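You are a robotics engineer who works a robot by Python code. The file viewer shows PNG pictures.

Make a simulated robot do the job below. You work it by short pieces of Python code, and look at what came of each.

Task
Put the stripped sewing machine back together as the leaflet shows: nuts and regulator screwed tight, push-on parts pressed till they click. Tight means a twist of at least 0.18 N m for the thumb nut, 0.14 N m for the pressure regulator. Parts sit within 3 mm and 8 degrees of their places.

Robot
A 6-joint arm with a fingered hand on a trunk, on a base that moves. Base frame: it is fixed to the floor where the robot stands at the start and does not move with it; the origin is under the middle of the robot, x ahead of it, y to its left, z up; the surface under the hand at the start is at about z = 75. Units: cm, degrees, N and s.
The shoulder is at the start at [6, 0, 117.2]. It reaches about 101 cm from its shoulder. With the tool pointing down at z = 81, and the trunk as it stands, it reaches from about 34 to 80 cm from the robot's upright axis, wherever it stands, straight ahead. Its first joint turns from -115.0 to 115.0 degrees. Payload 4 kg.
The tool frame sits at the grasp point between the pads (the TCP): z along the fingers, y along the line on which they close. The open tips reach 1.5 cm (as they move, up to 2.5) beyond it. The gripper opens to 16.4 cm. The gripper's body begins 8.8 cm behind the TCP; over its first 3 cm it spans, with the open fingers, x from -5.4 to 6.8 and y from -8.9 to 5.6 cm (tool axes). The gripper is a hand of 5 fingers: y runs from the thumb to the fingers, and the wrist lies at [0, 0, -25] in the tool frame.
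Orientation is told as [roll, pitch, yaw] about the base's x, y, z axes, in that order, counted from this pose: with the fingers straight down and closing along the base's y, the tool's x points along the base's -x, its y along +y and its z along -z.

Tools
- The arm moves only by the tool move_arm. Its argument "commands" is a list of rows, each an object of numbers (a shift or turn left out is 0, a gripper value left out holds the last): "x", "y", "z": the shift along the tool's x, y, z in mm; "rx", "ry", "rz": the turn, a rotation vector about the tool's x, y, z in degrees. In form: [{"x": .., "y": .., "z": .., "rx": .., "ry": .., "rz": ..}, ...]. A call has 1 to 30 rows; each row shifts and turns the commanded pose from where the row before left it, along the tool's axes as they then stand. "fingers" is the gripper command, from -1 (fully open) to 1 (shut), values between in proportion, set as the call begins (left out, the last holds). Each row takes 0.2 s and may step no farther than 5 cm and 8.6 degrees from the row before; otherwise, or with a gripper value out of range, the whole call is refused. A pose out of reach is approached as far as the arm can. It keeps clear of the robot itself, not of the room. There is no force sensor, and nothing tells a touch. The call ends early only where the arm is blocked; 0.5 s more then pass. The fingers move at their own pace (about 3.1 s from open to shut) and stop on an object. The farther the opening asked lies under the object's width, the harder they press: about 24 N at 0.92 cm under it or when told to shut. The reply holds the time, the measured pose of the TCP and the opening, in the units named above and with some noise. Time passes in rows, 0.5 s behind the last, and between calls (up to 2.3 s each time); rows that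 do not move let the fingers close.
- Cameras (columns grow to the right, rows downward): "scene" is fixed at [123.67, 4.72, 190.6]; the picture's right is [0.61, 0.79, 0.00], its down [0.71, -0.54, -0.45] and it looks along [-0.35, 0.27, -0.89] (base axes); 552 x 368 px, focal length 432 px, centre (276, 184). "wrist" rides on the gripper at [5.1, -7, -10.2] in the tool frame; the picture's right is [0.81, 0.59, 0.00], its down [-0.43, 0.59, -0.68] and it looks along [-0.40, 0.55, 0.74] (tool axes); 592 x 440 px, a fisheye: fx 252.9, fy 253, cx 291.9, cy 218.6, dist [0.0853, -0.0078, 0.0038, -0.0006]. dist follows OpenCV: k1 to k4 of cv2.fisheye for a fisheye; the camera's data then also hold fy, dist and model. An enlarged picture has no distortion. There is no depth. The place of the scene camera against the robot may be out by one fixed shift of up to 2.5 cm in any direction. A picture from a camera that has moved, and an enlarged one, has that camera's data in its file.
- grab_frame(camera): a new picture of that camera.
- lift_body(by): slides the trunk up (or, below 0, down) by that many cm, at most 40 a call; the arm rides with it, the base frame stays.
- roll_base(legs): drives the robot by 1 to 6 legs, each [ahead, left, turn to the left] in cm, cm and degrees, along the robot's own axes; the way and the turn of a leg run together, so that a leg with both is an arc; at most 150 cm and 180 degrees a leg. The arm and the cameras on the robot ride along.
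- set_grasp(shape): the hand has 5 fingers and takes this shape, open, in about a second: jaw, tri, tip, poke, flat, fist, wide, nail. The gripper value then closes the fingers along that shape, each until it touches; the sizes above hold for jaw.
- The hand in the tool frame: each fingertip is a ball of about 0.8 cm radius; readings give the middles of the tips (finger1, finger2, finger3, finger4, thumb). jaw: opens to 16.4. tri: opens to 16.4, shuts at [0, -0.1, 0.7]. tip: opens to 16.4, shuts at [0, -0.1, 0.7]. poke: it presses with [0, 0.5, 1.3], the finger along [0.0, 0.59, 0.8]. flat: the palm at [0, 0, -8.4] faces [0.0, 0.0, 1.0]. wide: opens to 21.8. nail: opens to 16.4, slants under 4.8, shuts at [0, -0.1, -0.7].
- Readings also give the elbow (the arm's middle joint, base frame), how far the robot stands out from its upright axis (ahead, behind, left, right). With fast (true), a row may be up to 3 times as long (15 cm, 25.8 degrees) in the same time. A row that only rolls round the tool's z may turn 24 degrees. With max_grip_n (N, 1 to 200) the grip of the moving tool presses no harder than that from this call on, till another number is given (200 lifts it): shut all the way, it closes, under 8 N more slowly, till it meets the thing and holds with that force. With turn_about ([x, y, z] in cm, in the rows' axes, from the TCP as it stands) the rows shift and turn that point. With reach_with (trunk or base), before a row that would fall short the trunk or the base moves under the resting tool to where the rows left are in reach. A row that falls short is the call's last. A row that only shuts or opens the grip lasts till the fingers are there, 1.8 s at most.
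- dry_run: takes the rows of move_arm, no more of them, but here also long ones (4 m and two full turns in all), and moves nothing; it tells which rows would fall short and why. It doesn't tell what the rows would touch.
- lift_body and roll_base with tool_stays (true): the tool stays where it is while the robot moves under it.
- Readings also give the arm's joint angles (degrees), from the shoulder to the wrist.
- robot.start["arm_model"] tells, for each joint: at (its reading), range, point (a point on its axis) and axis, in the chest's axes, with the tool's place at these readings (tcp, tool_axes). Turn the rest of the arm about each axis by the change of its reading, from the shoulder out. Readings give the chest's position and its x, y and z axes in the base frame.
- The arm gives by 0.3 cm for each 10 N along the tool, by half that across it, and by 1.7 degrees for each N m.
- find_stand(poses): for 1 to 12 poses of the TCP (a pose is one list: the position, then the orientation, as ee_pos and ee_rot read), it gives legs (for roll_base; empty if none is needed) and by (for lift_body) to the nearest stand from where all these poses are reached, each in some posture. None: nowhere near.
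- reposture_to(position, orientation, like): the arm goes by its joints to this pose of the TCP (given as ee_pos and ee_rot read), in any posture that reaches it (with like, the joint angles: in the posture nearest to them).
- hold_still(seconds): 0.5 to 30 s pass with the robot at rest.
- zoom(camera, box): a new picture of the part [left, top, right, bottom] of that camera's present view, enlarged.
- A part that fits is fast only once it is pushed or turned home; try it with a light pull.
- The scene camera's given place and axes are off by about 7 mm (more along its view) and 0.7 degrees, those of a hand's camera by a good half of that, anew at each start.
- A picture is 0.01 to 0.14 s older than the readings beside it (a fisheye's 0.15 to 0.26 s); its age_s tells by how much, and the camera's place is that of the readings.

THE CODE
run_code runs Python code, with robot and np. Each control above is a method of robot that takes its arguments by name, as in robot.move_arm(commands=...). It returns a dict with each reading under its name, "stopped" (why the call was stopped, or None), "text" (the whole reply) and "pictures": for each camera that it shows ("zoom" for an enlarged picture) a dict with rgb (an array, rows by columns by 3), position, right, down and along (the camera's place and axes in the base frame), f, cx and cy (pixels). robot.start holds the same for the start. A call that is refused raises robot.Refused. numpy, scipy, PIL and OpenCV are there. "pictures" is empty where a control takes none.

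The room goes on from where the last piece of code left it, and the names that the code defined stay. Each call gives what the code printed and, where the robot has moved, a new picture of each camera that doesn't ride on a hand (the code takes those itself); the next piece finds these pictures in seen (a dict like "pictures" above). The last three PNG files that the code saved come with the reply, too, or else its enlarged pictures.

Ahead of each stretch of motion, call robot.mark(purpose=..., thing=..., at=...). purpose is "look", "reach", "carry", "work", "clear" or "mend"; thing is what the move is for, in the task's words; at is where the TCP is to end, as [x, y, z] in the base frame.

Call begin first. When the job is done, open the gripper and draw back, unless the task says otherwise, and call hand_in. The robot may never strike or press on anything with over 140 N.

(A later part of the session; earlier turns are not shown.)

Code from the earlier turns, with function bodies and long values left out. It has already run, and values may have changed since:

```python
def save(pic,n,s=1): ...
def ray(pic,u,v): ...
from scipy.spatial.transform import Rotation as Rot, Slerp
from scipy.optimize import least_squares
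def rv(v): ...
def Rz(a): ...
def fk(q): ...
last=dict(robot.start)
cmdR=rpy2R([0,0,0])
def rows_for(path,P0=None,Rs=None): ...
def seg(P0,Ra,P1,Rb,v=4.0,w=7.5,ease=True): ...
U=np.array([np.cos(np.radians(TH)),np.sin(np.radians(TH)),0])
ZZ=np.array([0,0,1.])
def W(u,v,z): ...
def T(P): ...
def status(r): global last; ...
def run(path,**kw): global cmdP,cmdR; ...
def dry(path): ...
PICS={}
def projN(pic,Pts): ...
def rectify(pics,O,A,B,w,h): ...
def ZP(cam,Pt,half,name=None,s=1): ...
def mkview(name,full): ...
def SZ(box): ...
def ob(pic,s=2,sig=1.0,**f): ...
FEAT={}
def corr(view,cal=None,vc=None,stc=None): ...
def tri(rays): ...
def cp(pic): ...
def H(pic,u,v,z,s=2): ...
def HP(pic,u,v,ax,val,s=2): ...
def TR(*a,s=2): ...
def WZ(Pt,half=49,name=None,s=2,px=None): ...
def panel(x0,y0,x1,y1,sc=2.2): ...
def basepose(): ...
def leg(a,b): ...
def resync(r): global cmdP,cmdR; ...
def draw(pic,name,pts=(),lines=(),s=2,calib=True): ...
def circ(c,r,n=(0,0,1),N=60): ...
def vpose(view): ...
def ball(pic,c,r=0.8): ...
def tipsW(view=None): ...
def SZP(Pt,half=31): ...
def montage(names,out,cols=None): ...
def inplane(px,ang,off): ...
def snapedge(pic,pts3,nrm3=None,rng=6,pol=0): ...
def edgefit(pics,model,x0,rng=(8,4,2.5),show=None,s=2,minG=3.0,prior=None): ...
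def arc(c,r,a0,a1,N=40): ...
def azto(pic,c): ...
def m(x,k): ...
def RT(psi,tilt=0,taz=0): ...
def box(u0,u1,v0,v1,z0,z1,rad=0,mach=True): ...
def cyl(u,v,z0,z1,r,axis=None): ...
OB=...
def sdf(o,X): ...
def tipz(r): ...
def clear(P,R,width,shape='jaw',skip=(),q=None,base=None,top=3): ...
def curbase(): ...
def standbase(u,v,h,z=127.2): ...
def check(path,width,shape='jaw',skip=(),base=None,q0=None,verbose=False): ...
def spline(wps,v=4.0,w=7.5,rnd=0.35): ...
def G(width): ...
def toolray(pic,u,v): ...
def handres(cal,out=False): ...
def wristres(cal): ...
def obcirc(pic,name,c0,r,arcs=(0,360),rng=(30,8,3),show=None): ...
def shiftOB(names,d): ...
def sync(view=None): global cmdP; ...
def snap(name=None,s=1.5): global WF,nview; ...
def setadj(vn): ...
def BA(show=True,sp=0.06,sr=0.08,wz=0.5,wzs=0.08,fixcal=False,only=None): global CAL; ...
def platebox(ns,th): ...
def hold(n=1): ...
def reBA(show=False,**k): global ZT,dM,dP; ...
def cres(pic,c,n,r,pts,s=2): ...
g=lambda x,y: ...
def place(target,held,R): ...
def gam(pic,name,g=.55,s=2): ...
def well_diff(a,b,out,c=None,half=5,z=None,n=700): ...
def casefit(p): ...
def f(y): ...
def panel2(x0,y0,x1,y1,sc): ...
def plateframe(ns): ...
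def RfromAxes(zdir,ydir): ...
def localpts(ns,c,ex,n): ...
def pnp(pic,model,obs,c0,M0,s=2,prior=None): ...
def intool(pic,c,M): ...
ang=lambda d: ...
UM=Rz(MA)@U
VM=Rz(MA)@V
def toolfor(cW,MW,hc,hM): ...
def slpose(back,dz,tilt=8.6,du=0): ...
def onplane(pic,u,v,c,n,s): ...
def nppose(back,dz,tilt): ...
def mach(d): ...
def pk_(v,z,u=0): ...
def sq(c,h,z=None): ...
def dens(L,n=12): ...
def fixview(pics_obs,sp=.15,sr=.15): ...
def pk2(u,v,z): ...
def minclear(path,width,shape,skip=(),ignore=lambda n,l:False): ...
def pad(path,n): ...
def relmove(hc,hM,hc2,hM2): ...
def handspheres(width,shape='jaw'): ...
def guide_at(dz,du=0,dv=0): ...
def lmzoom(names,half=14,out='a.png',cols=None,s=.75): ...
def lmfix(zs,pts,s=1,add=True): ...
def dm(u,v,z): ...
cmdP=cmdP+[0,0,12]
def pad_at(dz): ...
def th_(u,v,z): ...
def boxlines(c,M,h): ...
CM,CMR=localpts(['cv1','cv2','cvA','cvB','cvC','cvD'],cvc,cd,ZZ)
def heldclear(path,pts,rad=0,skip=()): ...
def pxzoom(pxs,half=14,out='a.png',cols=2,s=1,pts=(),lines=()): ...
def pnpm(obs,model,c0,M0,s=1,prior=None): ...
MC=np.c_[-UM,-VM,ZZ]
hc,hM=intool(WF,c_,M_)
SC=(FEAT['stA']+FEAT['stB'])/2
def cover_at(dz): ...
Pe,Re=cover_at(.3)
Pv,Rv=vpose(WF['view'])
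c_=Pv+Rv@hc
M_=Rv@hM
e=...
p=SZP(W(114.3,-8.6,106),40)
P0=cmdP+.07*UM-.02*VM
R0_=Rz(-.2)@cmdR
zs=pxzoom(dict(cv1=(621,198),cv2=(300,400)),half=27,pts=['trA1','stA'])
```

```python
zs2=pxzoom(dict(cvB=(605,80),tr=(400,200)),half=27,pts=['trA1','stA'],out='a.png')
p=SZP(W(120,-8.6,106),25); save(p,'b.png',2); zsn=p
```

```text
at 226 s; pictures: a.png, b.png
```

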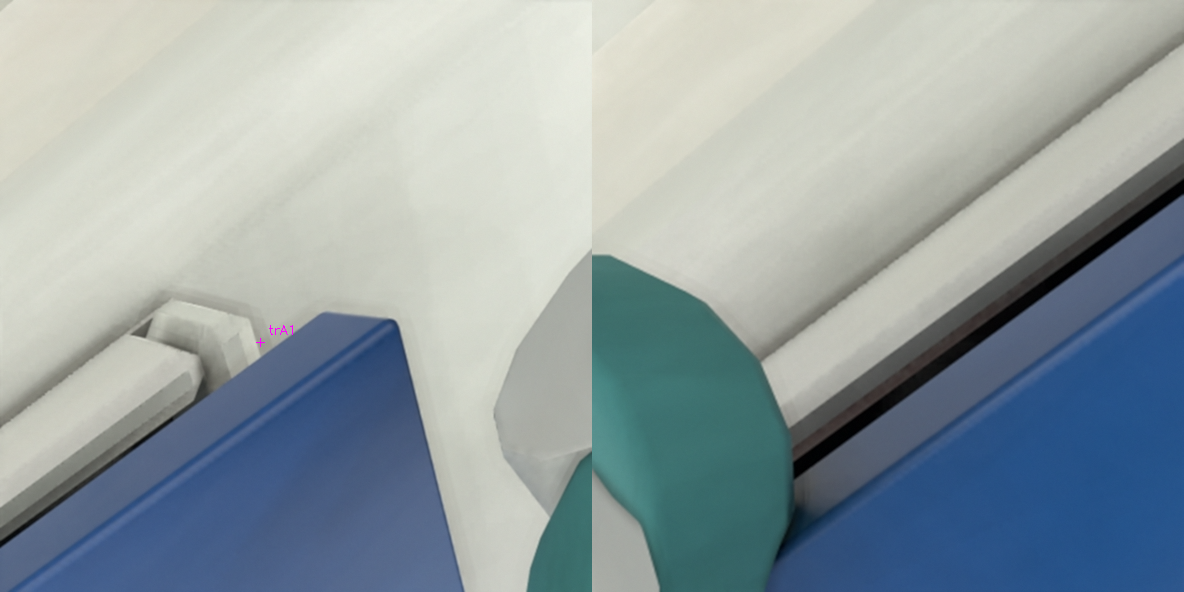

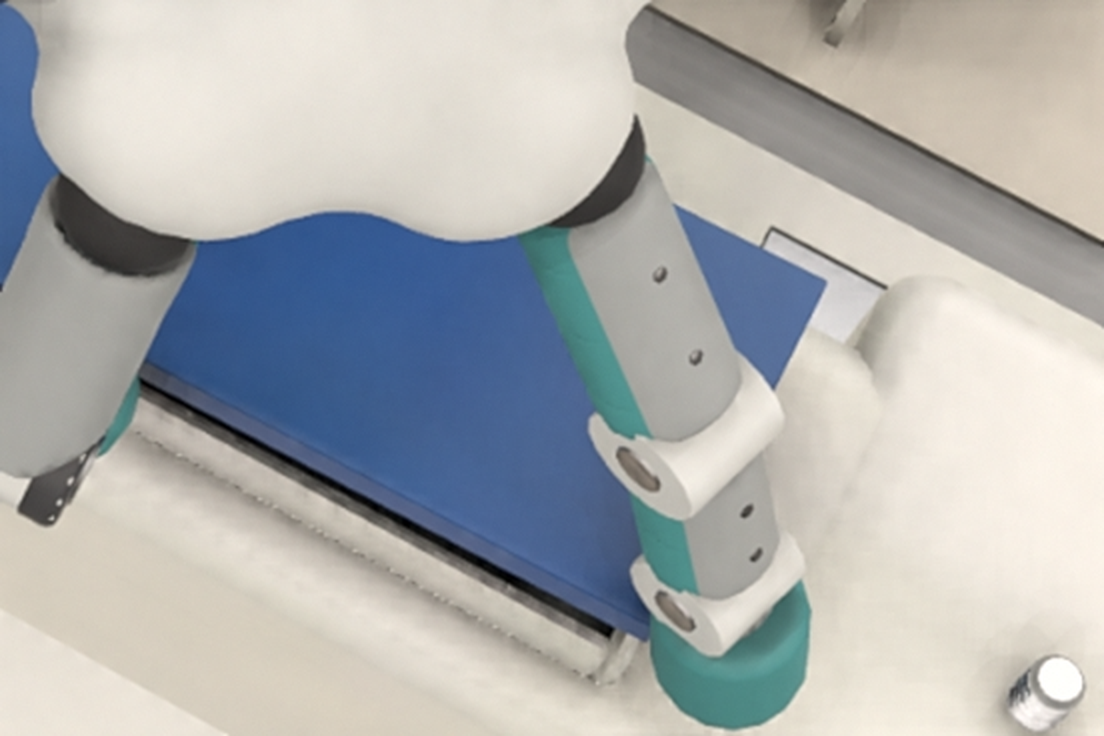

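```python
lmfix({'trA1':zs2['cvB'],'stA':zs['cv1']},dict(trA1=(238,337),stA=(249,309)),add=False)
c_,M_=pnpm([(zs['cv1'],'cv1',(256,288)),(zs['cv2'],'cv2',(828,229)),(zs['cv2'],'cvD',(991,493)),(zs2['cvB'],'cvB',(398,317)),(zs2['cvB'],'cvBb',(326,311))],CM,cmdP,MC)
print(intool(WF,c_,M_),mach(c_-SC),ang(-M_[:,0]),mach(M_[:,2]))
for n,s_ in (('cv1','stA'),('cv2','stB')): print(mach(c_+M_@(CM[n]+[0,0,-.8])-FEAT[s_]))
e=[onplane(zs2['tr'],795-592,470,np.array([0,0,104.05]),ZZ,1),onplane(zs2['tr'],1183-592,178,np.array([0,0,104.05]),ZZ,1),onplane(zs2['cvB'],0,542,np.array([0,0,104.05]),ZZ,1)]
print([mach(x-SC) for x in e])
print(mach(onplane(zsn,827,283,c_+M_@CM['cvD'],ZZ,2)-(c_+M_@CM['cvD'])))
# hole size
print(np.linalg.norm(onplane(zs['cv1'],180,340,c_,M_[:,2],1)-onplane(zs['cv1'],332,238,c_,M_[:,2],1)))
```

```text
fix [-0.06  0.07  0.14] [0.01 0.02 0.01] res mm [0.07 0.1 ]
pnp rms mm 0.047
(array([ 0.09, -0.51,  0.39]), array([[ 1.  ,  0.01,  0.06],
       [ 0.01, -1.  , -0.01],
       [ 0.06,  0.01, -1.  ]])) [-0.11 -0.11  0.29] -0.28305281710491076 [-0.06 -0.    1.  ]
[-0.04 -0.02 -0.91]
[-0.08 -0.21 -0.11]
[array([ 0.02, -2.43, -2.03]), array([-2.79, -2.48, -2.03]), array([-6.84, -2.46, -2.03])]
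[0.07 0.03 0.  ]
0.7666809598289005
at 226 s; pictures: none, as the robot has not moved
```

```python
rot=Rz(.85); P1=FEAT['stA']+rot@(cmdP-FEAT['stA'])+.04*UM; R1=rot@cmdR
r=run([(P1+[0,0,z],R1) for z in (.1,.1,-.05,-.3,-.55)]); print(last['fingertips'])
snap()
zs=pxzoom(dict(cv1=(621,198),cv2=(300,400)),half=27,pts=['trA1','stA','stB'])
```

```text
t 226.9 stop None T [114.28  -7.98 106.08] err(uvz) [-0.12  0.03  0.01] rot [-0.4, 0.2, 22.9] rerr [ 0.    0.16 -0.19] w 5.69 q [-21.0, 39.2, 0.0, 77.8, -0.4, 62.6, -159.4]
[[10.0, -3.27, -0.07], [1.99, 2.82, 0.64], [-2.02, 2.79, 0.61], [-9.22, -2.98, 0.35], [0.01, -3.78, 0.65]]
at 227 s; pictures: scene, a.png
```

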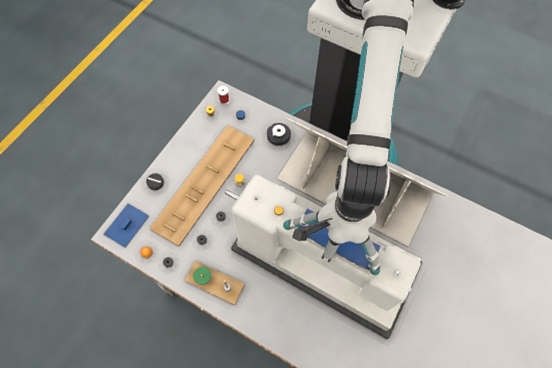

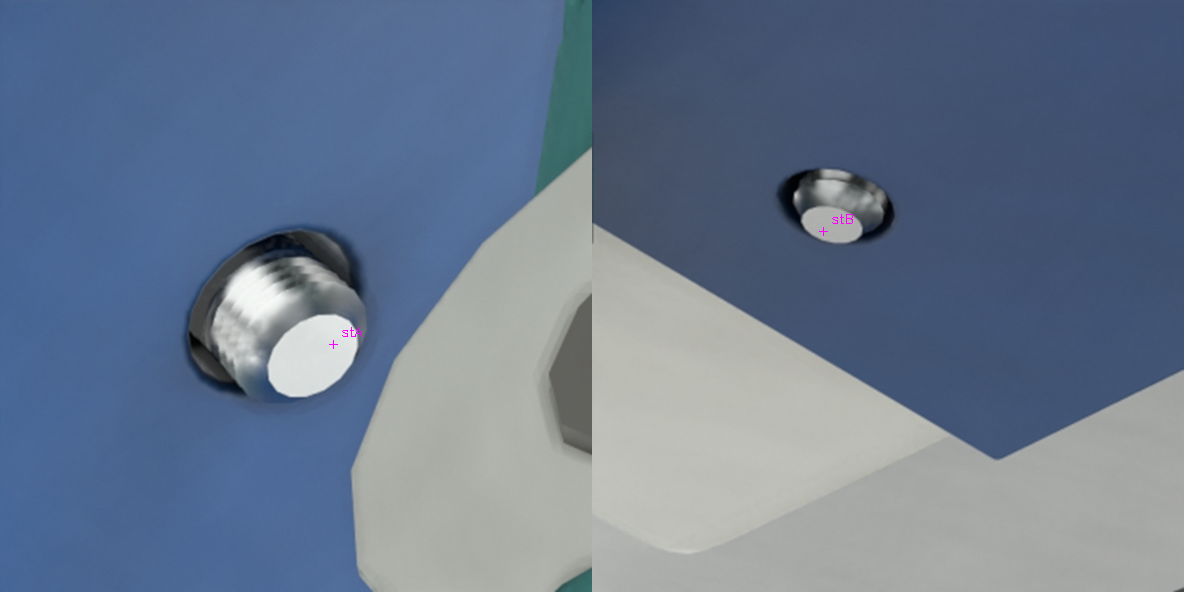

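```python
ob(zs['cv1'],s=1,stA=(313,356)); ob(zs['cv2'],s=1,stB=(240,225))
P1=cmdP.copy(); R1=cmdR.copy()
r=run([(P1+[0,0,z],R1) for z in (-.25,-.5,-.7,-.8)]); print(last['fingertips'])
robot.mark(purpose='clear',thing='top cover',at=[float(x) for x in P1+[0,0,3.5]])
r=run(hold(),fingers=G(7.6)); print(last['fingertips'])
r=run(spline([(P1+[0,0,3.5],R1)],v=1.6))
snap()
zs=lmzoom(['stA','stB'],half=25,cols=2,s=1)
z1=WZ(W(107,-11,104.5),half=45,name='b.png',s=1.5)
p=SZP(W(114.3,-8.6,106),50); save(p,'c.png',2)
```

```text
t 227.9 stop None T [114.28  -7.89 105.32] err(uvz) [-0.12  0.12  0.05] rot [-0.4, 0.3, 22.9] rerr [-0.04  0.25 -0.19] w 5.69 q [-21.0, 39.7, 0.0, 78.1, -0.4, 61.8, -159.3]
[[10.0, -3.27, -0.07], [1.99, 2.82, 0.64], [-2.02, 2.79, 0.61], [-9.06, -2.88, 0.37], [0.01, -3.78, 0.65]]
t 229.6 stop None T [114.26  -7.9  105.29] err(uvz) [-0.14  0.11  0.02] rot [-0.5, 0.3, 23.0] rerr [-0.13  0.21 -0.09] w 7.64 q [-21.0, 39.7, 0.0, 78.2, -0.4, 61.7, -159.5]
[[11.02, -3.47, -0.82], [2.73, 3.73, 0.69], [-2.72, 3.64, 0.75], [-10.98, -3.51, -0.83], [0.06, -4.68, 0.75]]
t 231.1 stop None T [114.29  -8.13 109.63] err(uvz) [-0.11 -0.13  0.06] rot [-0.5, 0.3, 23.0] rerr [-0.13  0.21 -0.09] w 7.63 q [-21.0, 37.2, 0.0, 75.9, -0.3, 66.4, -159.5]
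at 231 s; pictures: scene, a.png, b.png, c.png
```

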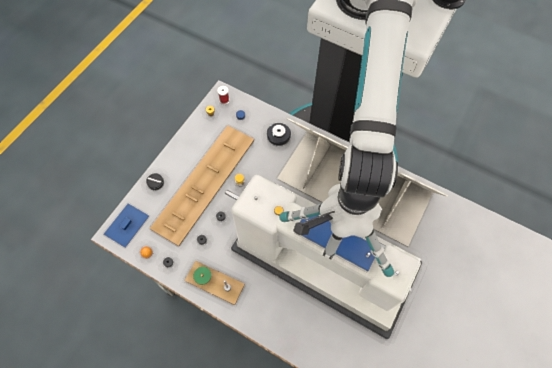

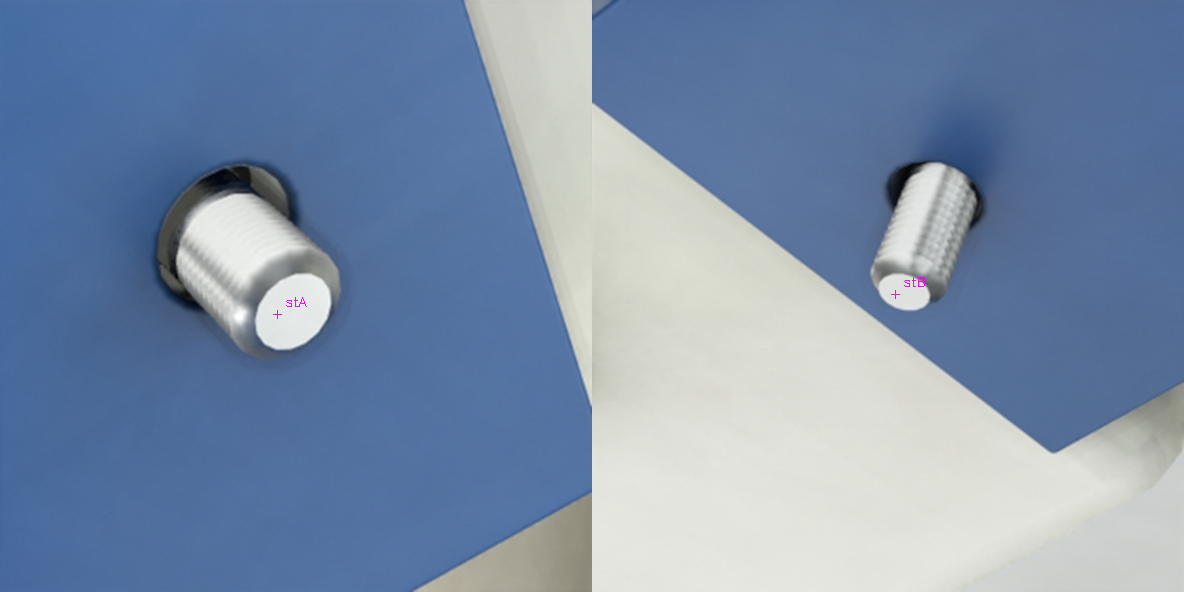

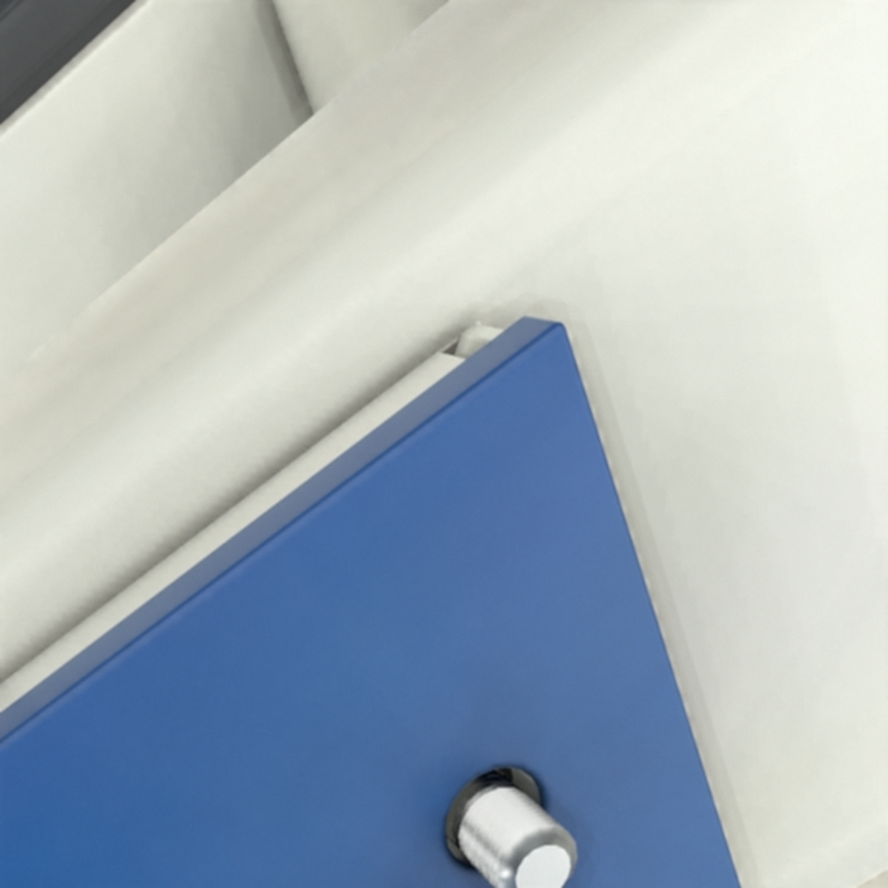

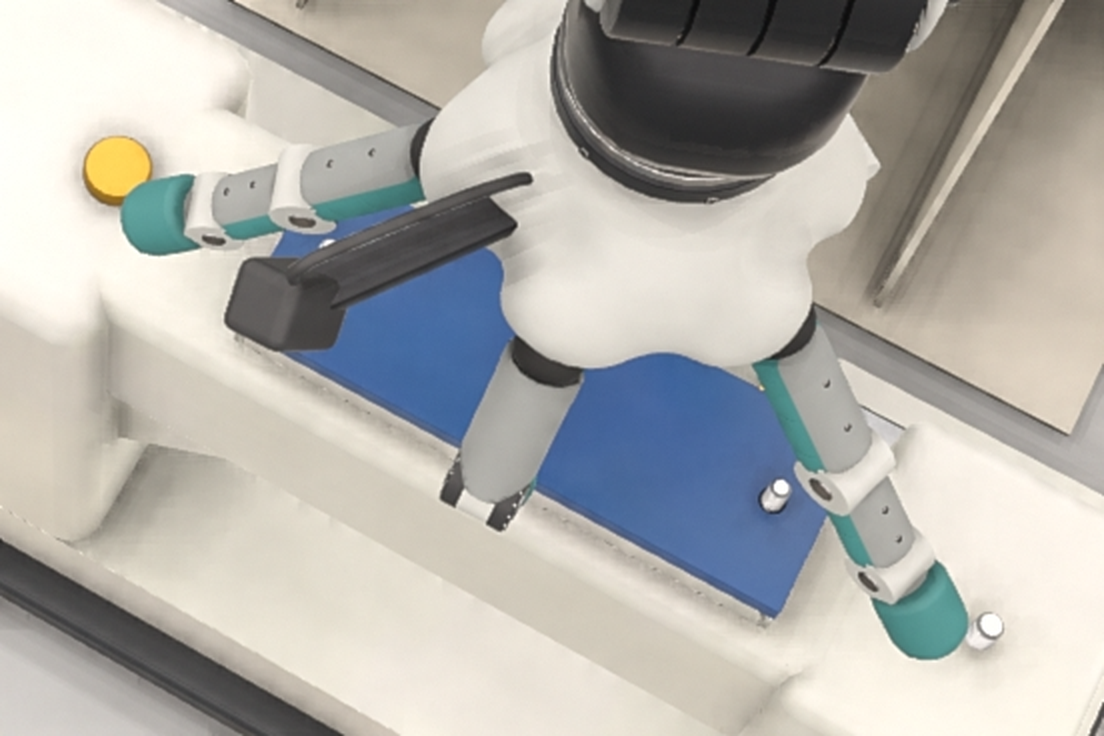

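```python
ob(zs['stA'],s=1,stA=(293,312)); ob(zs['stB'],s=1,stB=(312,292))
BA(show=['stA','stB','hA1'],wz=0.95,wzs=.08)
zc_=WZ(FEAT['stA'],half=25)
c_,M_=pnpm([(zs['stA'],'cv1',(222,236)),(zs['stB'],'cv2',(934,191)),(zs['stB'],'cvD',(1054,455)),(z1,'cvB',(563/1.5,322/1.5)),(z1,'cvBb',(525/1.5,316/1.5))],CM,SC-[0,0,1.1],MC)
print(T(c_),mach(c_-SC),ang(-M_[:,0]),mach(M_[:,2]))
for n in ('cvA','cvB','cvC','cvD'): FEAT['C'+n[-1]]=c_+M_@CM[n]
ZC=c_[2]
OB['cover']=box(105.75,122.75,-11.25,-5.65,104.15,ZC)
for n in ('nut1','nut2','nut3'): t=T(FEAT[n]); OB['p_'+n]=cyl(t[0],t[1],74.9,76.45,1.3)
Rn=RT(70); Pn=FEAT['nut1']+[0,0,.2]
wps=[(W(100,-8.5,111),RT(84)),(W(82,-8.7,108),RT(74)),(W(77,-8.7,96),Rn),(W(77.5,-8.7,85),Rn),(Pn+[0,0,3.5],Rn)]
path=spline(wps,v=4.6,w=8); ws=np.maximum(4.4,15.5-np.arange(len(path))*1.0); check(path,ws,'jaw'); print(len(path))
print(clear(Pn,Rn,4.4,'jaw',skip=('table','p_nut1'),top=4))
```

```text
cost 105.0 cal [ 0.03  0.38  0.94  0.04  0.    0.04  0.48  1.33 -0.34 -0.12 -0.69 -0.39] sd wt [0.02 0.02 0.06] last view [ 0.05  0.03 -0.05  0.   -0.02  0.01]
hA1 [111.42  -9.78 103.49] w64:0.0 s:0.1 w65:0.0
stA [107.26  -8.6  106.04] w2:0.4 w64:0.1 w65:0.1 s:0.0 w73:0.1 w74:0.1
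stB [121.23  -8.48 106.04] s:0.1 w1:0.8 w2:0.2 s:0.2 w73:0.0 w74:0.0
pnp rms mm 0.086
[114.23  -8.62 104.92] [-0.01 -0.06 -1.16] 0.6829872508834152 [ 0.   -0.02  1.  ]
ikerr 0.17 q end [   9.   61.    0.   82.   -0.   37. -169.] j6 [37. 66.] maxstep 5.0 [(1.3, 'shaft', 'flange'), (2.5, 'p_nut1', 'nail'), (2.8, 'stB', 'tip4'), (3.1, 'pillar', 'f3')]
15
[(0.6, 'shaft', 'wrist'), (1.0, 'p_rack', 'f1'), (2.2, 'p_nut2', 'f5'), (2.8, 'bed', 'f3')]
at 231 s; pictures: 503_zoom.png
```

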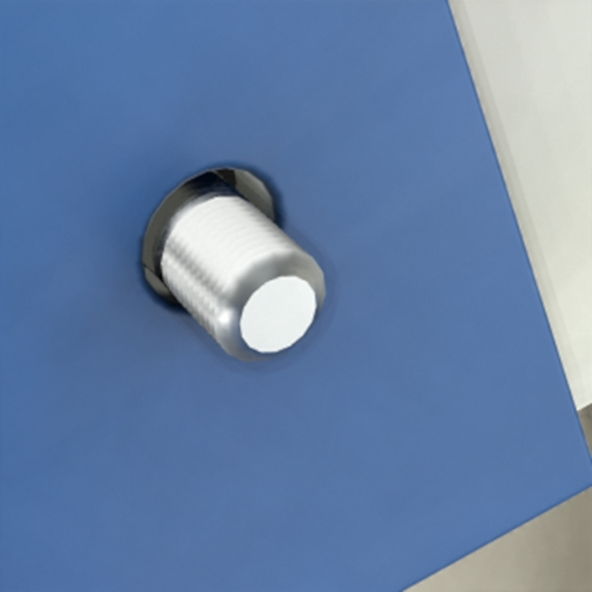

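```python
Rn=RT(55,2,180)
wps=[(W(100,-8.5,111),RT(78)),(W(82,-8.7,108),RT(60)),(W(77,-8.7,96),Rn),(W(77.5,-8.7,85),Rn),(Pn+[0,0,3],Rn)]
path=spline(wps,v=4.6,w=8); ws=np.maximum(4.4,15.5-np.arange(len(path))*1.0); check(path,ws,'jaw'); print(clear(Pn,Rn,4.4,'jaw',skip=('table','p_nut1'),top=4))
robot.mark(purpose='reach',thing='thumb nut',at=[float(x) for x in Pn])
r=robot.set_grasp(shape='jaw'); status(r)
r=run(path,fingers=G(4.2),max_grip_n=200); print(last['fingertips'])
snap('a.png',1.5)
z1=WZ(FEAT['nut1'],half=45); draw(z1,'b.png',pts=['nut1'])
p=SZP(W(83,-8.6,92),40); save(p,'c.png',2)
```

```text
ikerr 0.00 q end [  10.   62.    0.   82.    3.   37. -157.] j6 [37. 66.] maxstep 5.0 [(1.9, 'shaft', 'flange'), (2.0, 'p_nut1', 'nail'), (2.6, 'pillar', 'f3'), (2.8, 'table', 'nail')]
[(1.0, 'p_rack', 'f1'), (1.3, 'shaft', 'wrist'), (2.2, 'bed', 'f3'), (2.5, 'plate', 'f3')]
t 232.0 stop None T [114.27  -8.13 109.62] err(uvz) [-0.12 -0.12  0.05] rot [-0.5, 0.3, 23.0] rerr [-0.13  0.21 -0.09] w 15.89 q [-21.0, 37.2, 0.0, 75.9, -0.3, 66.5, -159.5]
t 235.6 stop None T [81.49 -8.76 79.68] err(uvz) [-0.21 -0.1   0.04] rot [1.1, -1.5, -13.7] rerr [-0.01  0.15 -0.28] w 4.15 q [10.3, 61.4, 0.0, 81.5, 3.0, 37.3, -156.7]
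[[2.69, -0.92, 0.72], [1.68, 2.41, 0.61], [-1.76, 2.26, 0.72], [-2.81, -0.85, 0.59], [0.0, -2.89, 0.71]]
at 236 s; pictures: scene, a.png, b.png, c.png
```

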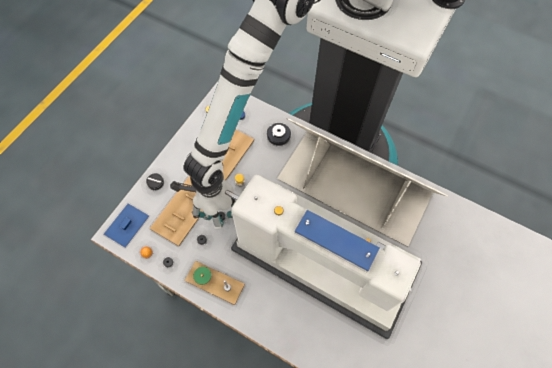

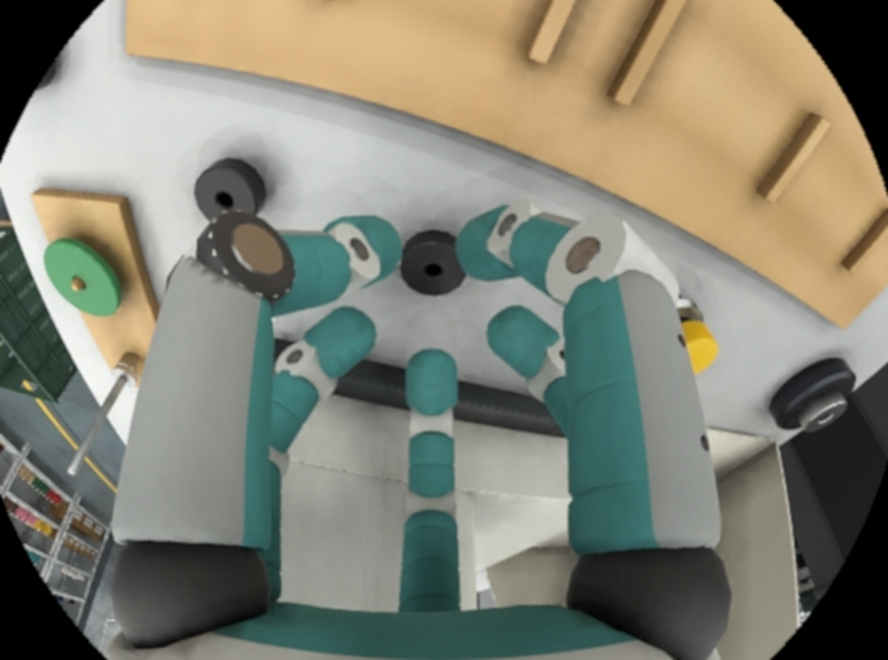

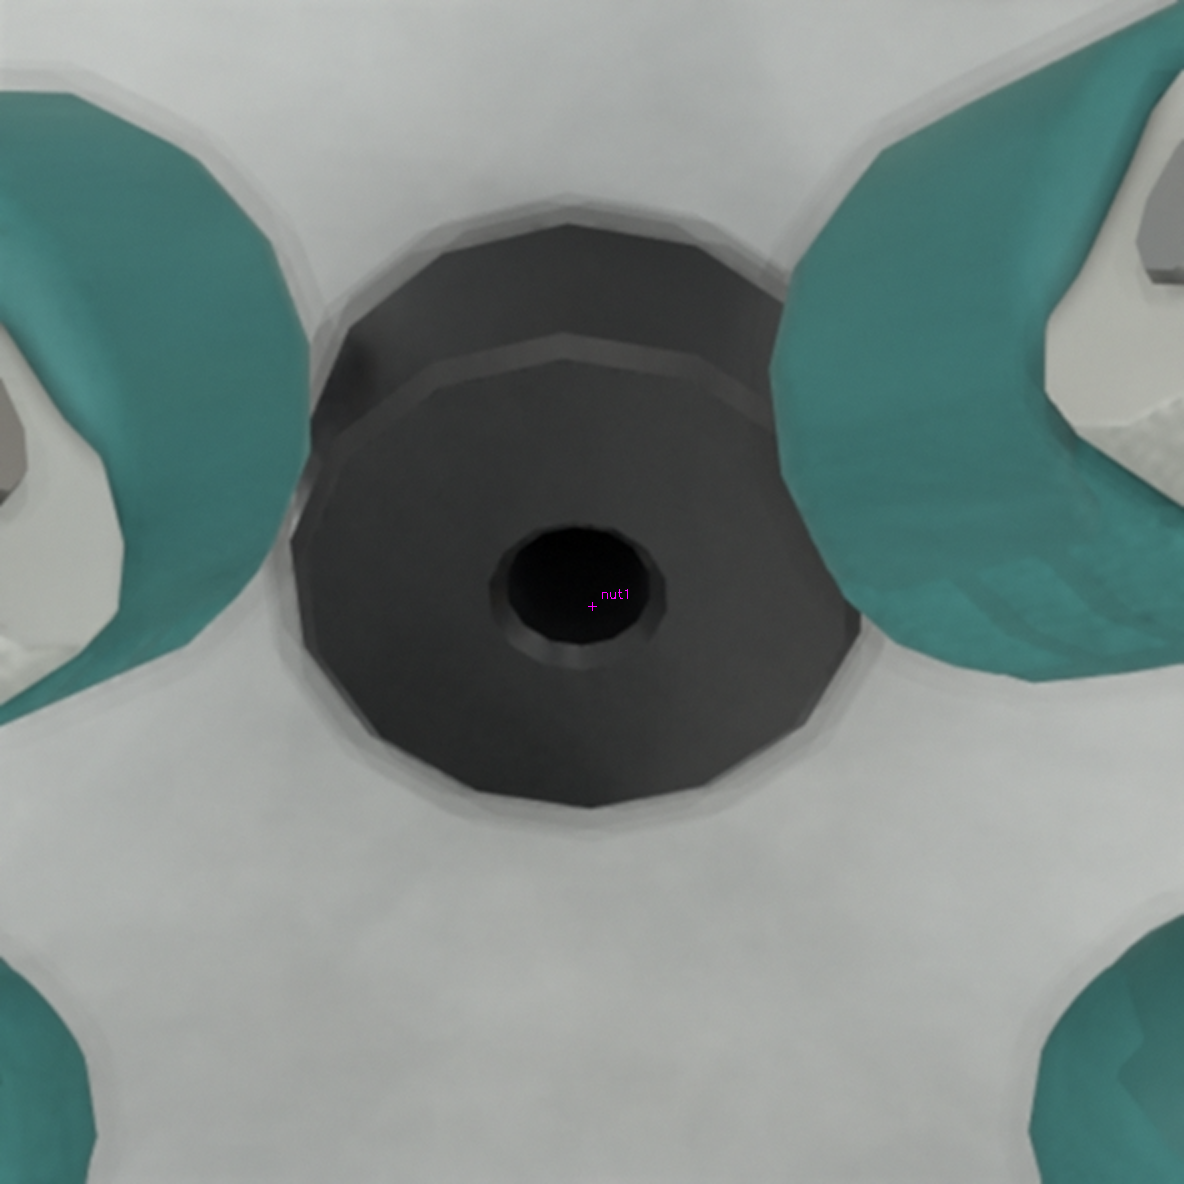

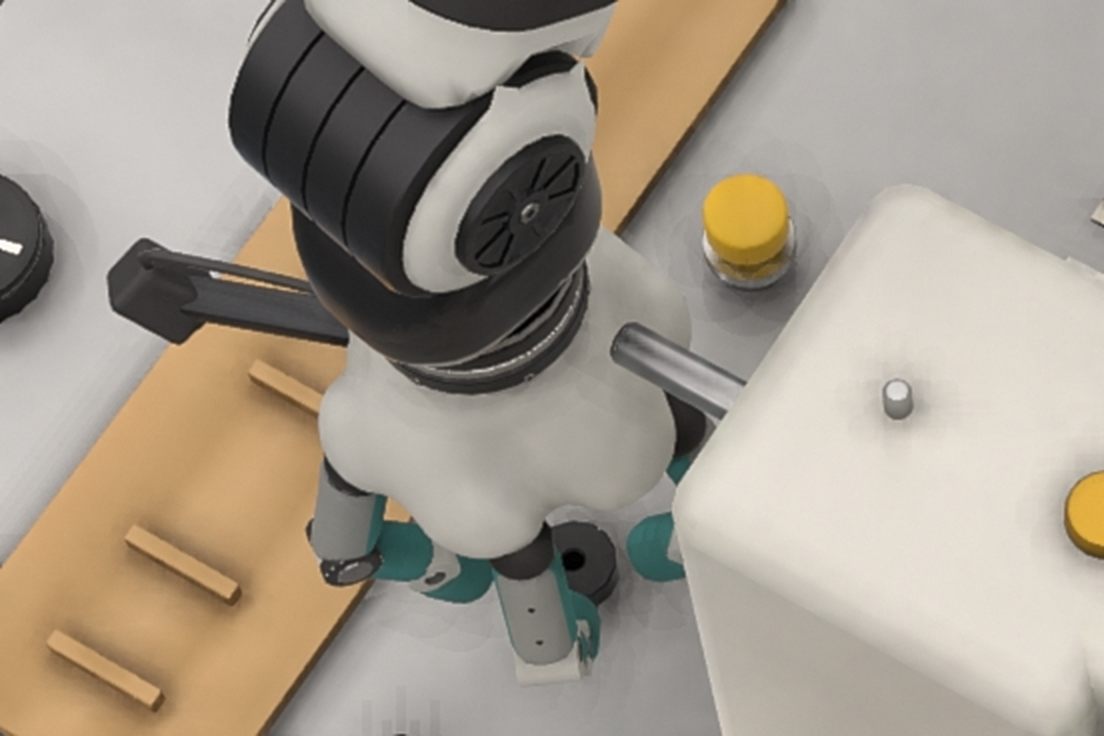

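```python
print('disc',H(p,530,210,79.68+25),'shaft end',HP(p,619,340,1,-8.72),HP(p,625,342,1,-8.72),'flange',H(p,586,300,79.68+16))
print(T(cmdP+cmdR@[0,0,-25]))
ob(z1,nut1=(578,594))
zs=pxzoom(dict(nut2=(225,195),felt=(80,280),pin=(105,415),wheel=(815,400)),half=42,pts=['nut2','felt','wheel'],out='a.png')
```

```text
disc [ 84.69  -9.46 104.68] shaft end [85.88 -8.72 97.19] [86.07 -8.72 97.28] flange [83.97 -7.69 95.68]
[ 80.83  -8.67 104.63]
at 236 s; pictures: a.png
```

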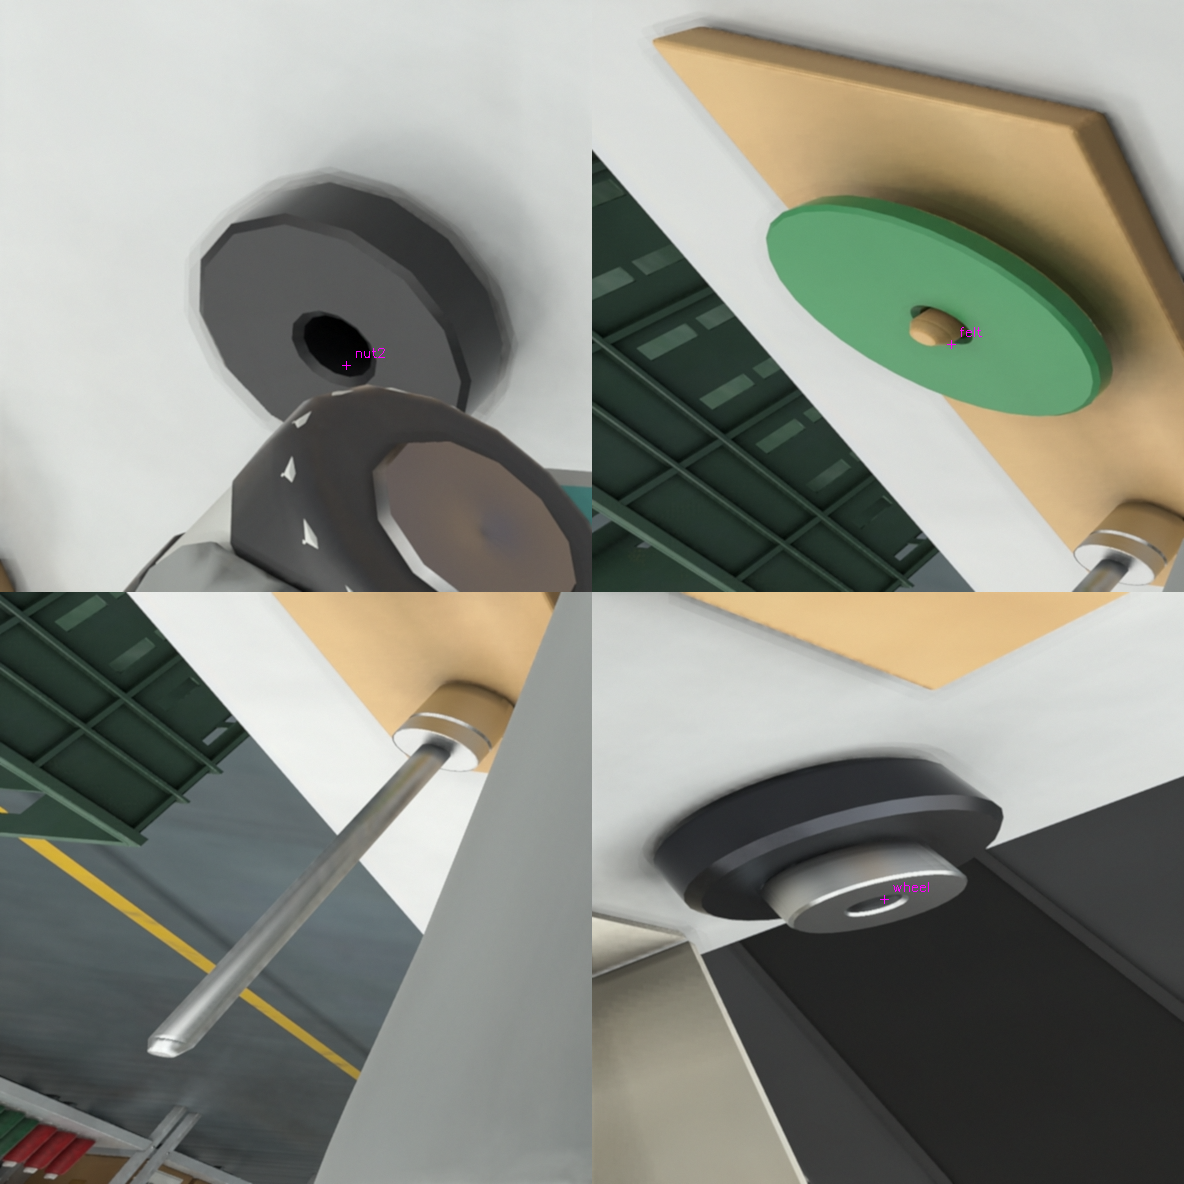

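```python
ob(zs['nut2'],s=1,nut2=(334,348)); ob(zs['felt'],s=1,sig=2,felt=(338,329)); ob(zs['pin'],s=1,sig=2,pinT=(162,458),pinC=(436,153)); ob(zs['wheel'],s=1,sig=1.5,wheel=(286,313))
PICS['pin_a']=zs['pin']; PICS['felt_a']=zs['felt']; PICS['wheel_a']=zs['wheel']
BA(show=['nut1','nut2','felt','wheel'],wz=0.95,wzs=.08); sync()
Pn=FEAT['nut1']-.33*Rn[:,2]; print(T(Pn))
r=run(spline([(Pn,Rn)],v=1.0))
r=run(hold(),fingers=1,max_grip_n=12); print(last['fingertips'])
robot.mark(purpose='carry',thing='thumb nut',at=[float(x) for x in FEAT['stB']+[0,0,1.8]])
r=run([(Pn+[0,0,z],Rn) for z in (0,.3,1,1.8,2.3)]); print(last['fingertips'])
snap()
z1=WZ(cmdP-[0,0,.5],half=45,name='b.png')
```

```text
cost 113.5 cal [ 0.02  0.39  0.94  0.05 -0.    0.02  0.46  1.32 -0.3  -0.12 -0.7  -0.4 ] sd wt [0.02 0.02 0.06] last view [ 0.03  0.08 -0.02 -0.01 -0.02  0.21]
felt [ 87.09 -25.47  77.18] w3:0.7 s:0.9 w75:0.9
nut1 [81.7  -8.67 76.44] s:0.2 w0:0.4 w3:0.2 w68:0.1 w75:0.0
nut2 [ 81.01 -17.18  76.38] s:0.6 w0:0.6 w3:0.3 w75:0.0
wheel [81.93 23.36 78.22] s:0.2 w0:0.6 w0:0.6 w1:0.3 w6:0.0 w75:1.4
sync [-0.14 -0.13  0.07]
[81.69 -8.67 76.77]
t 236.6 stop None T [81.61 -8.58 76.81] err(uvz) [-0.07  0.1   0.04] rot [1.1, -1.5, -13.7] rerr [-0.01  0.15 -0.28] w 4.15 q [10.3, 64.9, 0.0, 79.7, 3.2, 35.7, -156.9]
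t 237.9 stop None T [81.6  -8.56 76.83] err(uvz) [-0.09  0.11  0.06] rot [1.1, -1.5, -13.7] rerr [-0.01  0.15 -0.28] w 2.14 q [10.3, 64.9, 0.0, 79.7, 3.2, 35.6, -156.9]
[[1.77, -0.57, 0.77], [1.16, 1.49, 0.63], [-1.03, 1.51, 0.73], [-1.81, -0.62, 0.74], [-0.01, -1.88, 0.73]]
t 239.9 stop None T [81.73 -8.49 79.04] err(uvz) [ 0.04  0.18 -0.03] rot [1.1, -1.5, -13.7] rerr [-0.01  0.15 -0.28] w 2.03 q [10.2, 61.9, 0.0, 81.6, 3.1, 36.7, -156.6]
[[1.72, -0.64, 0.7], [1.1, 1.35, 0.6], [-1.03, 1.51, 0.73], [-1.81, -0.62, 0.74], [-0.01, -1.88, 0.73]]
at 240 s; pictures: scene, b.png
```

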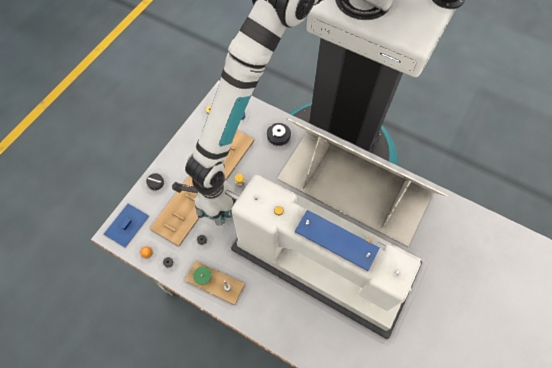

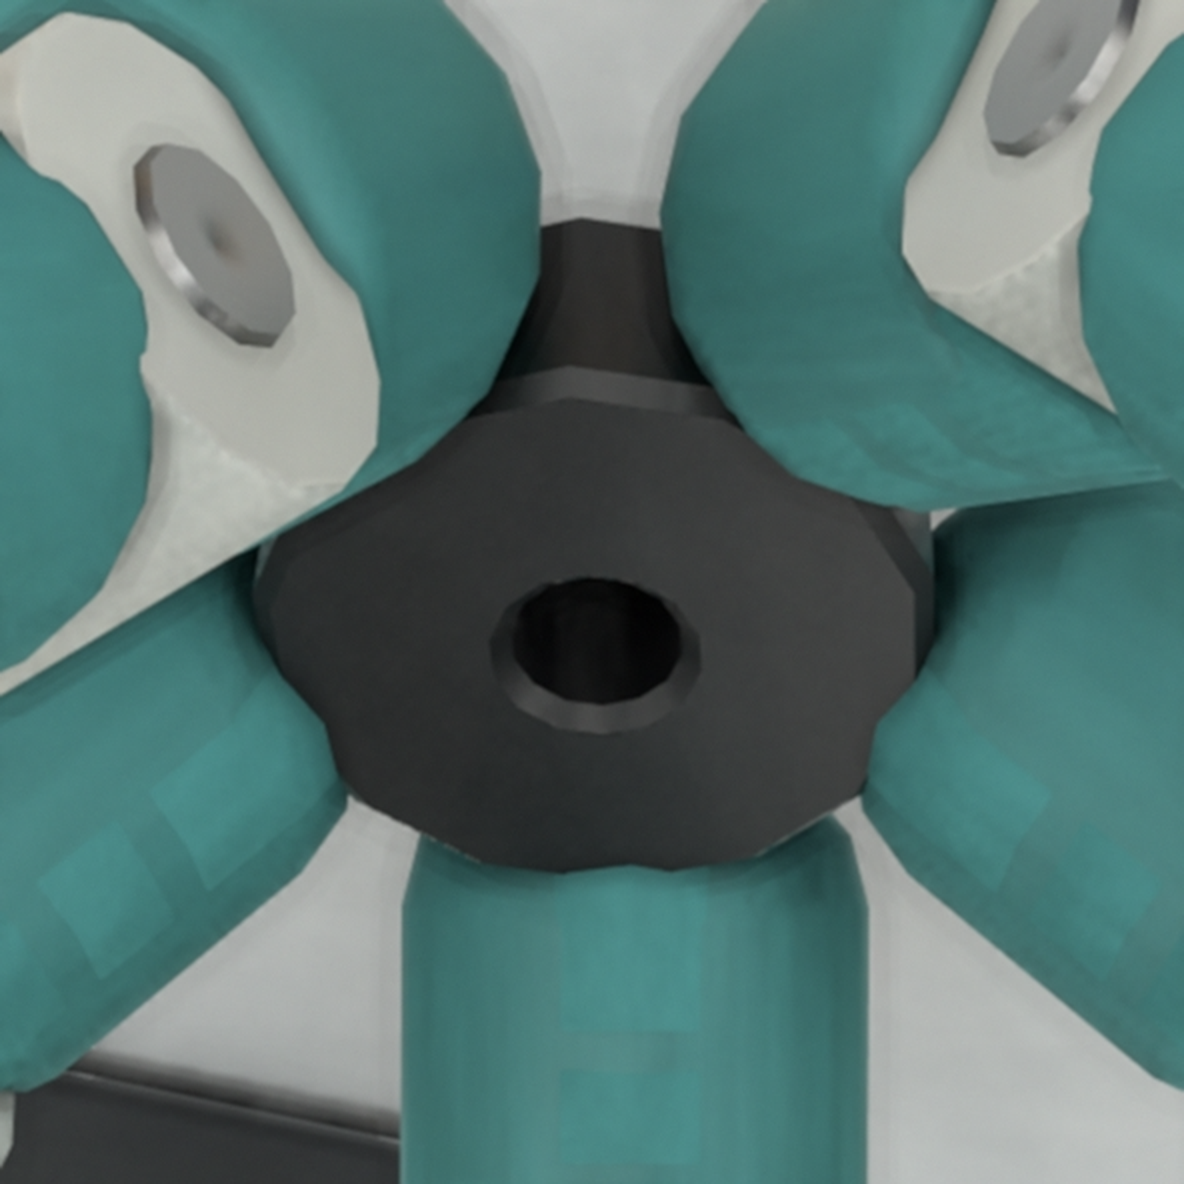

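```python
def axisfix(pic,uv,s=2):
    Pv,Rv=vpose(pic['view']); o,d=ray(cp(pic),uv[0]/s,uv[1]/s); o=Rv.T@(o-Pv); d=Rv.T@d
    t=-(o[:2]@d[:2])/(d[:2]@d[:2]); return o,d,o+t*d,t
o,d,X,t=axisfix(z1,(595,652)); print(o,X,t,'R',340.5/2/z1['f']*t,'R0',286/2/z1['f']*15.03)
OB.pop('p_nut1',None)
Rt=RT(97); Pt=FEAT['stB']+[0,0,1.9+1.5]
wps=[(W(78,-8.7,84),RT(55,2,180)),(W(77,-8.7,95),RT(55)),(W(82,-8.6,108),RT(60)),(W(100,-8.5,111),RT(78)),(Pt+[0,0,1]-4*U,RT(95)),(Pt,Rt)]
path=spline(wps,v=4.6,w=8); check(path,2.1,'jaw'); print(len(path))
r=run(path); print(last['fingertips'])
snap('a.png',1.5)
z1=WZ(cmdP-[0,0,2],half=60); draw(z1,'b.png',pts=['stB'])
```

```text
[ 5.13 -6.62 -9.25] [-0.05 -0.04  0.27] 12.675769574782326 R 1.3234697473977008 R0 1.3180976327732123
ikerr 0.00 q end [ -27.   44.    0.   65.   -0.   71. -160.] j6 [38. 71.] maxstep 5.0 [(2.0, 'stB', 'nail'), (2.7, 'cover', 'nail'), (3.0, 'shaft', 'palm'), (3.0, 'stA', 'nail')]
17
t 244.5 stop None T [121.33  -8.49 109.3 ] err(uvz) [ 0.11 -0.02 -0.14] rot [0.1, -0.1, 28.4] rerr [ 0.14 -0.04 -0.2 ] w 2.03 q [-26.2, 43.5, 0.0, 65.6, 0.2, 70.8, -159.9]
[[1.67, -0.54, 0.68], [1.04, 1.52, 0.57], [-1.03, 1.51, 0.73], [-1.81, -0.62, 0.74], [-0.01, -1.88, 0.73]]
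at 245 s; pictures: scene, a.png, b.png
```

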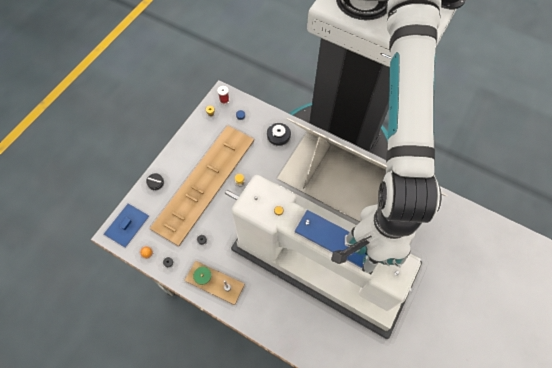

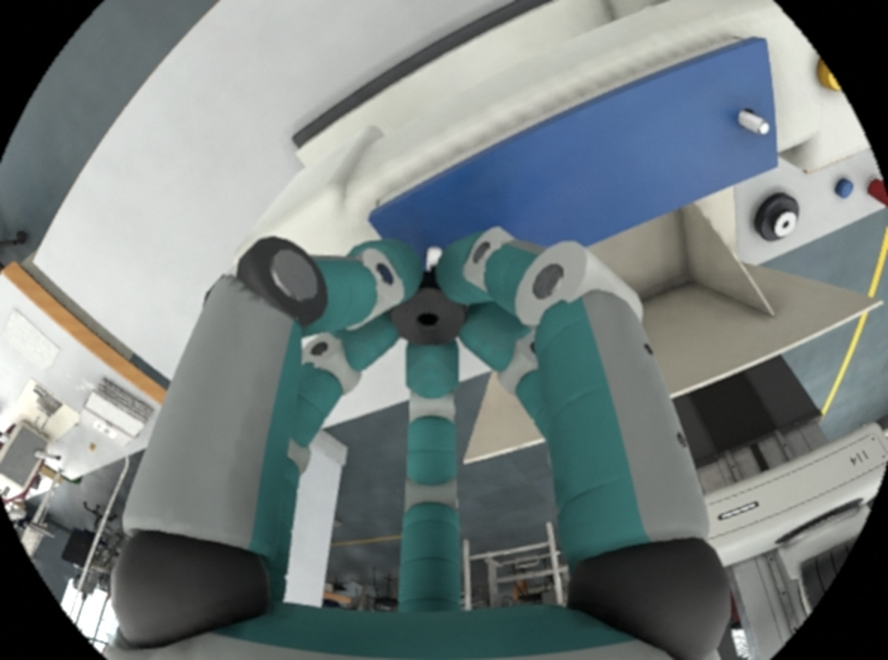

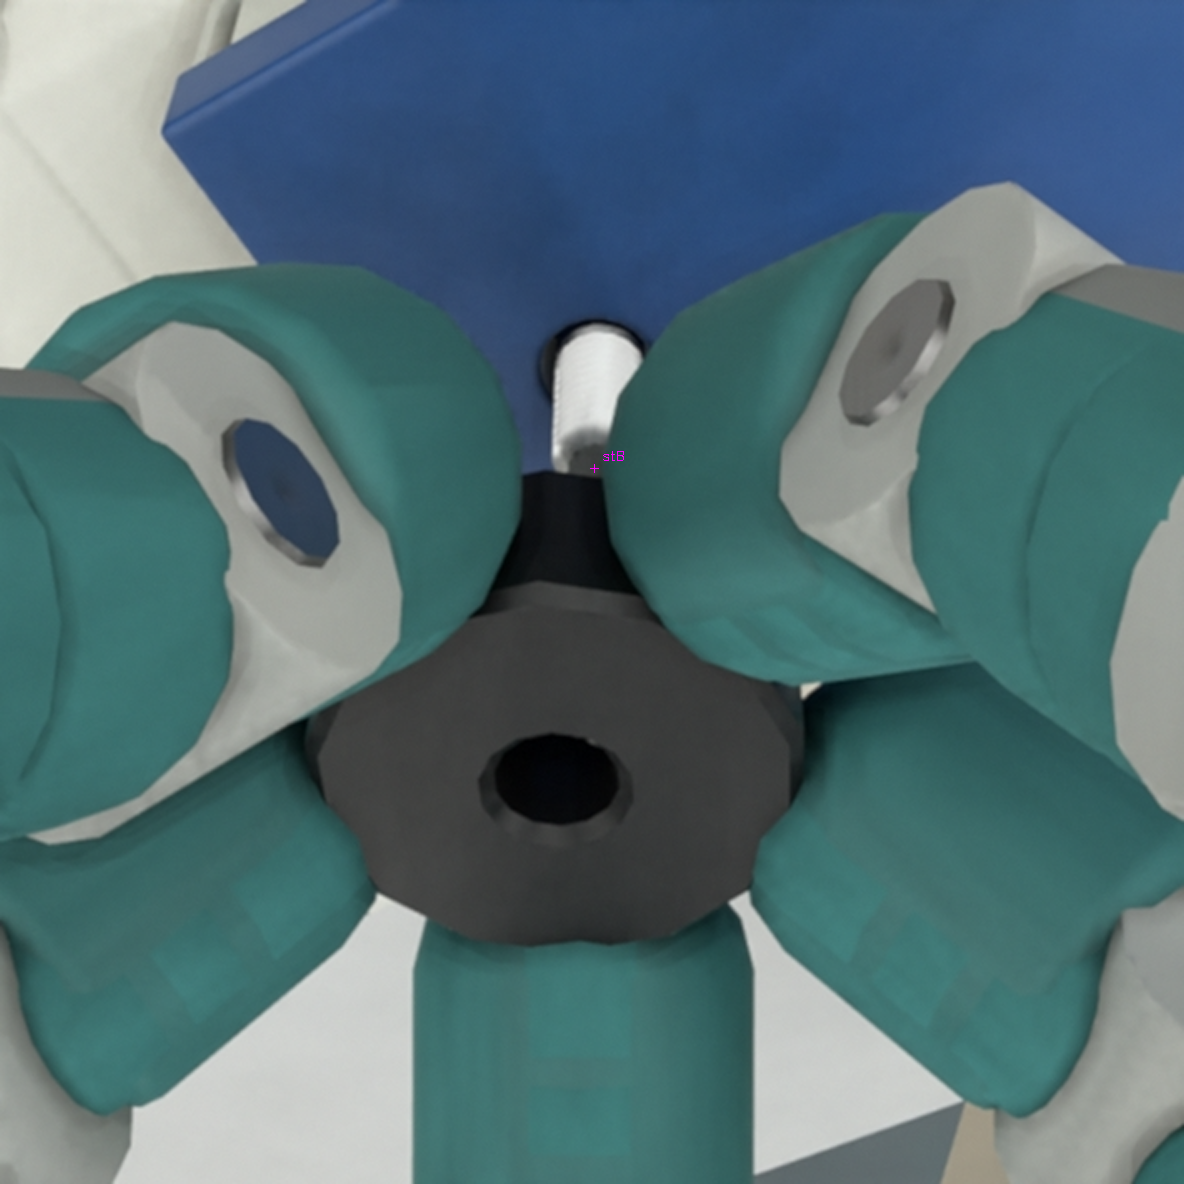

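```python
o,d,X,t=axisfix(z1,(556,787)); print(X,t,'R',249/2/z1['f']*t)
zs=lmzoom(['stA','CB','CA','boss'],half=14,cols=2,s=1)
```

```text
[-0.07 -0.06  0.27] 12.67447337501131 R 1.3200367535460162
at 245 s; pictures: a.png
```

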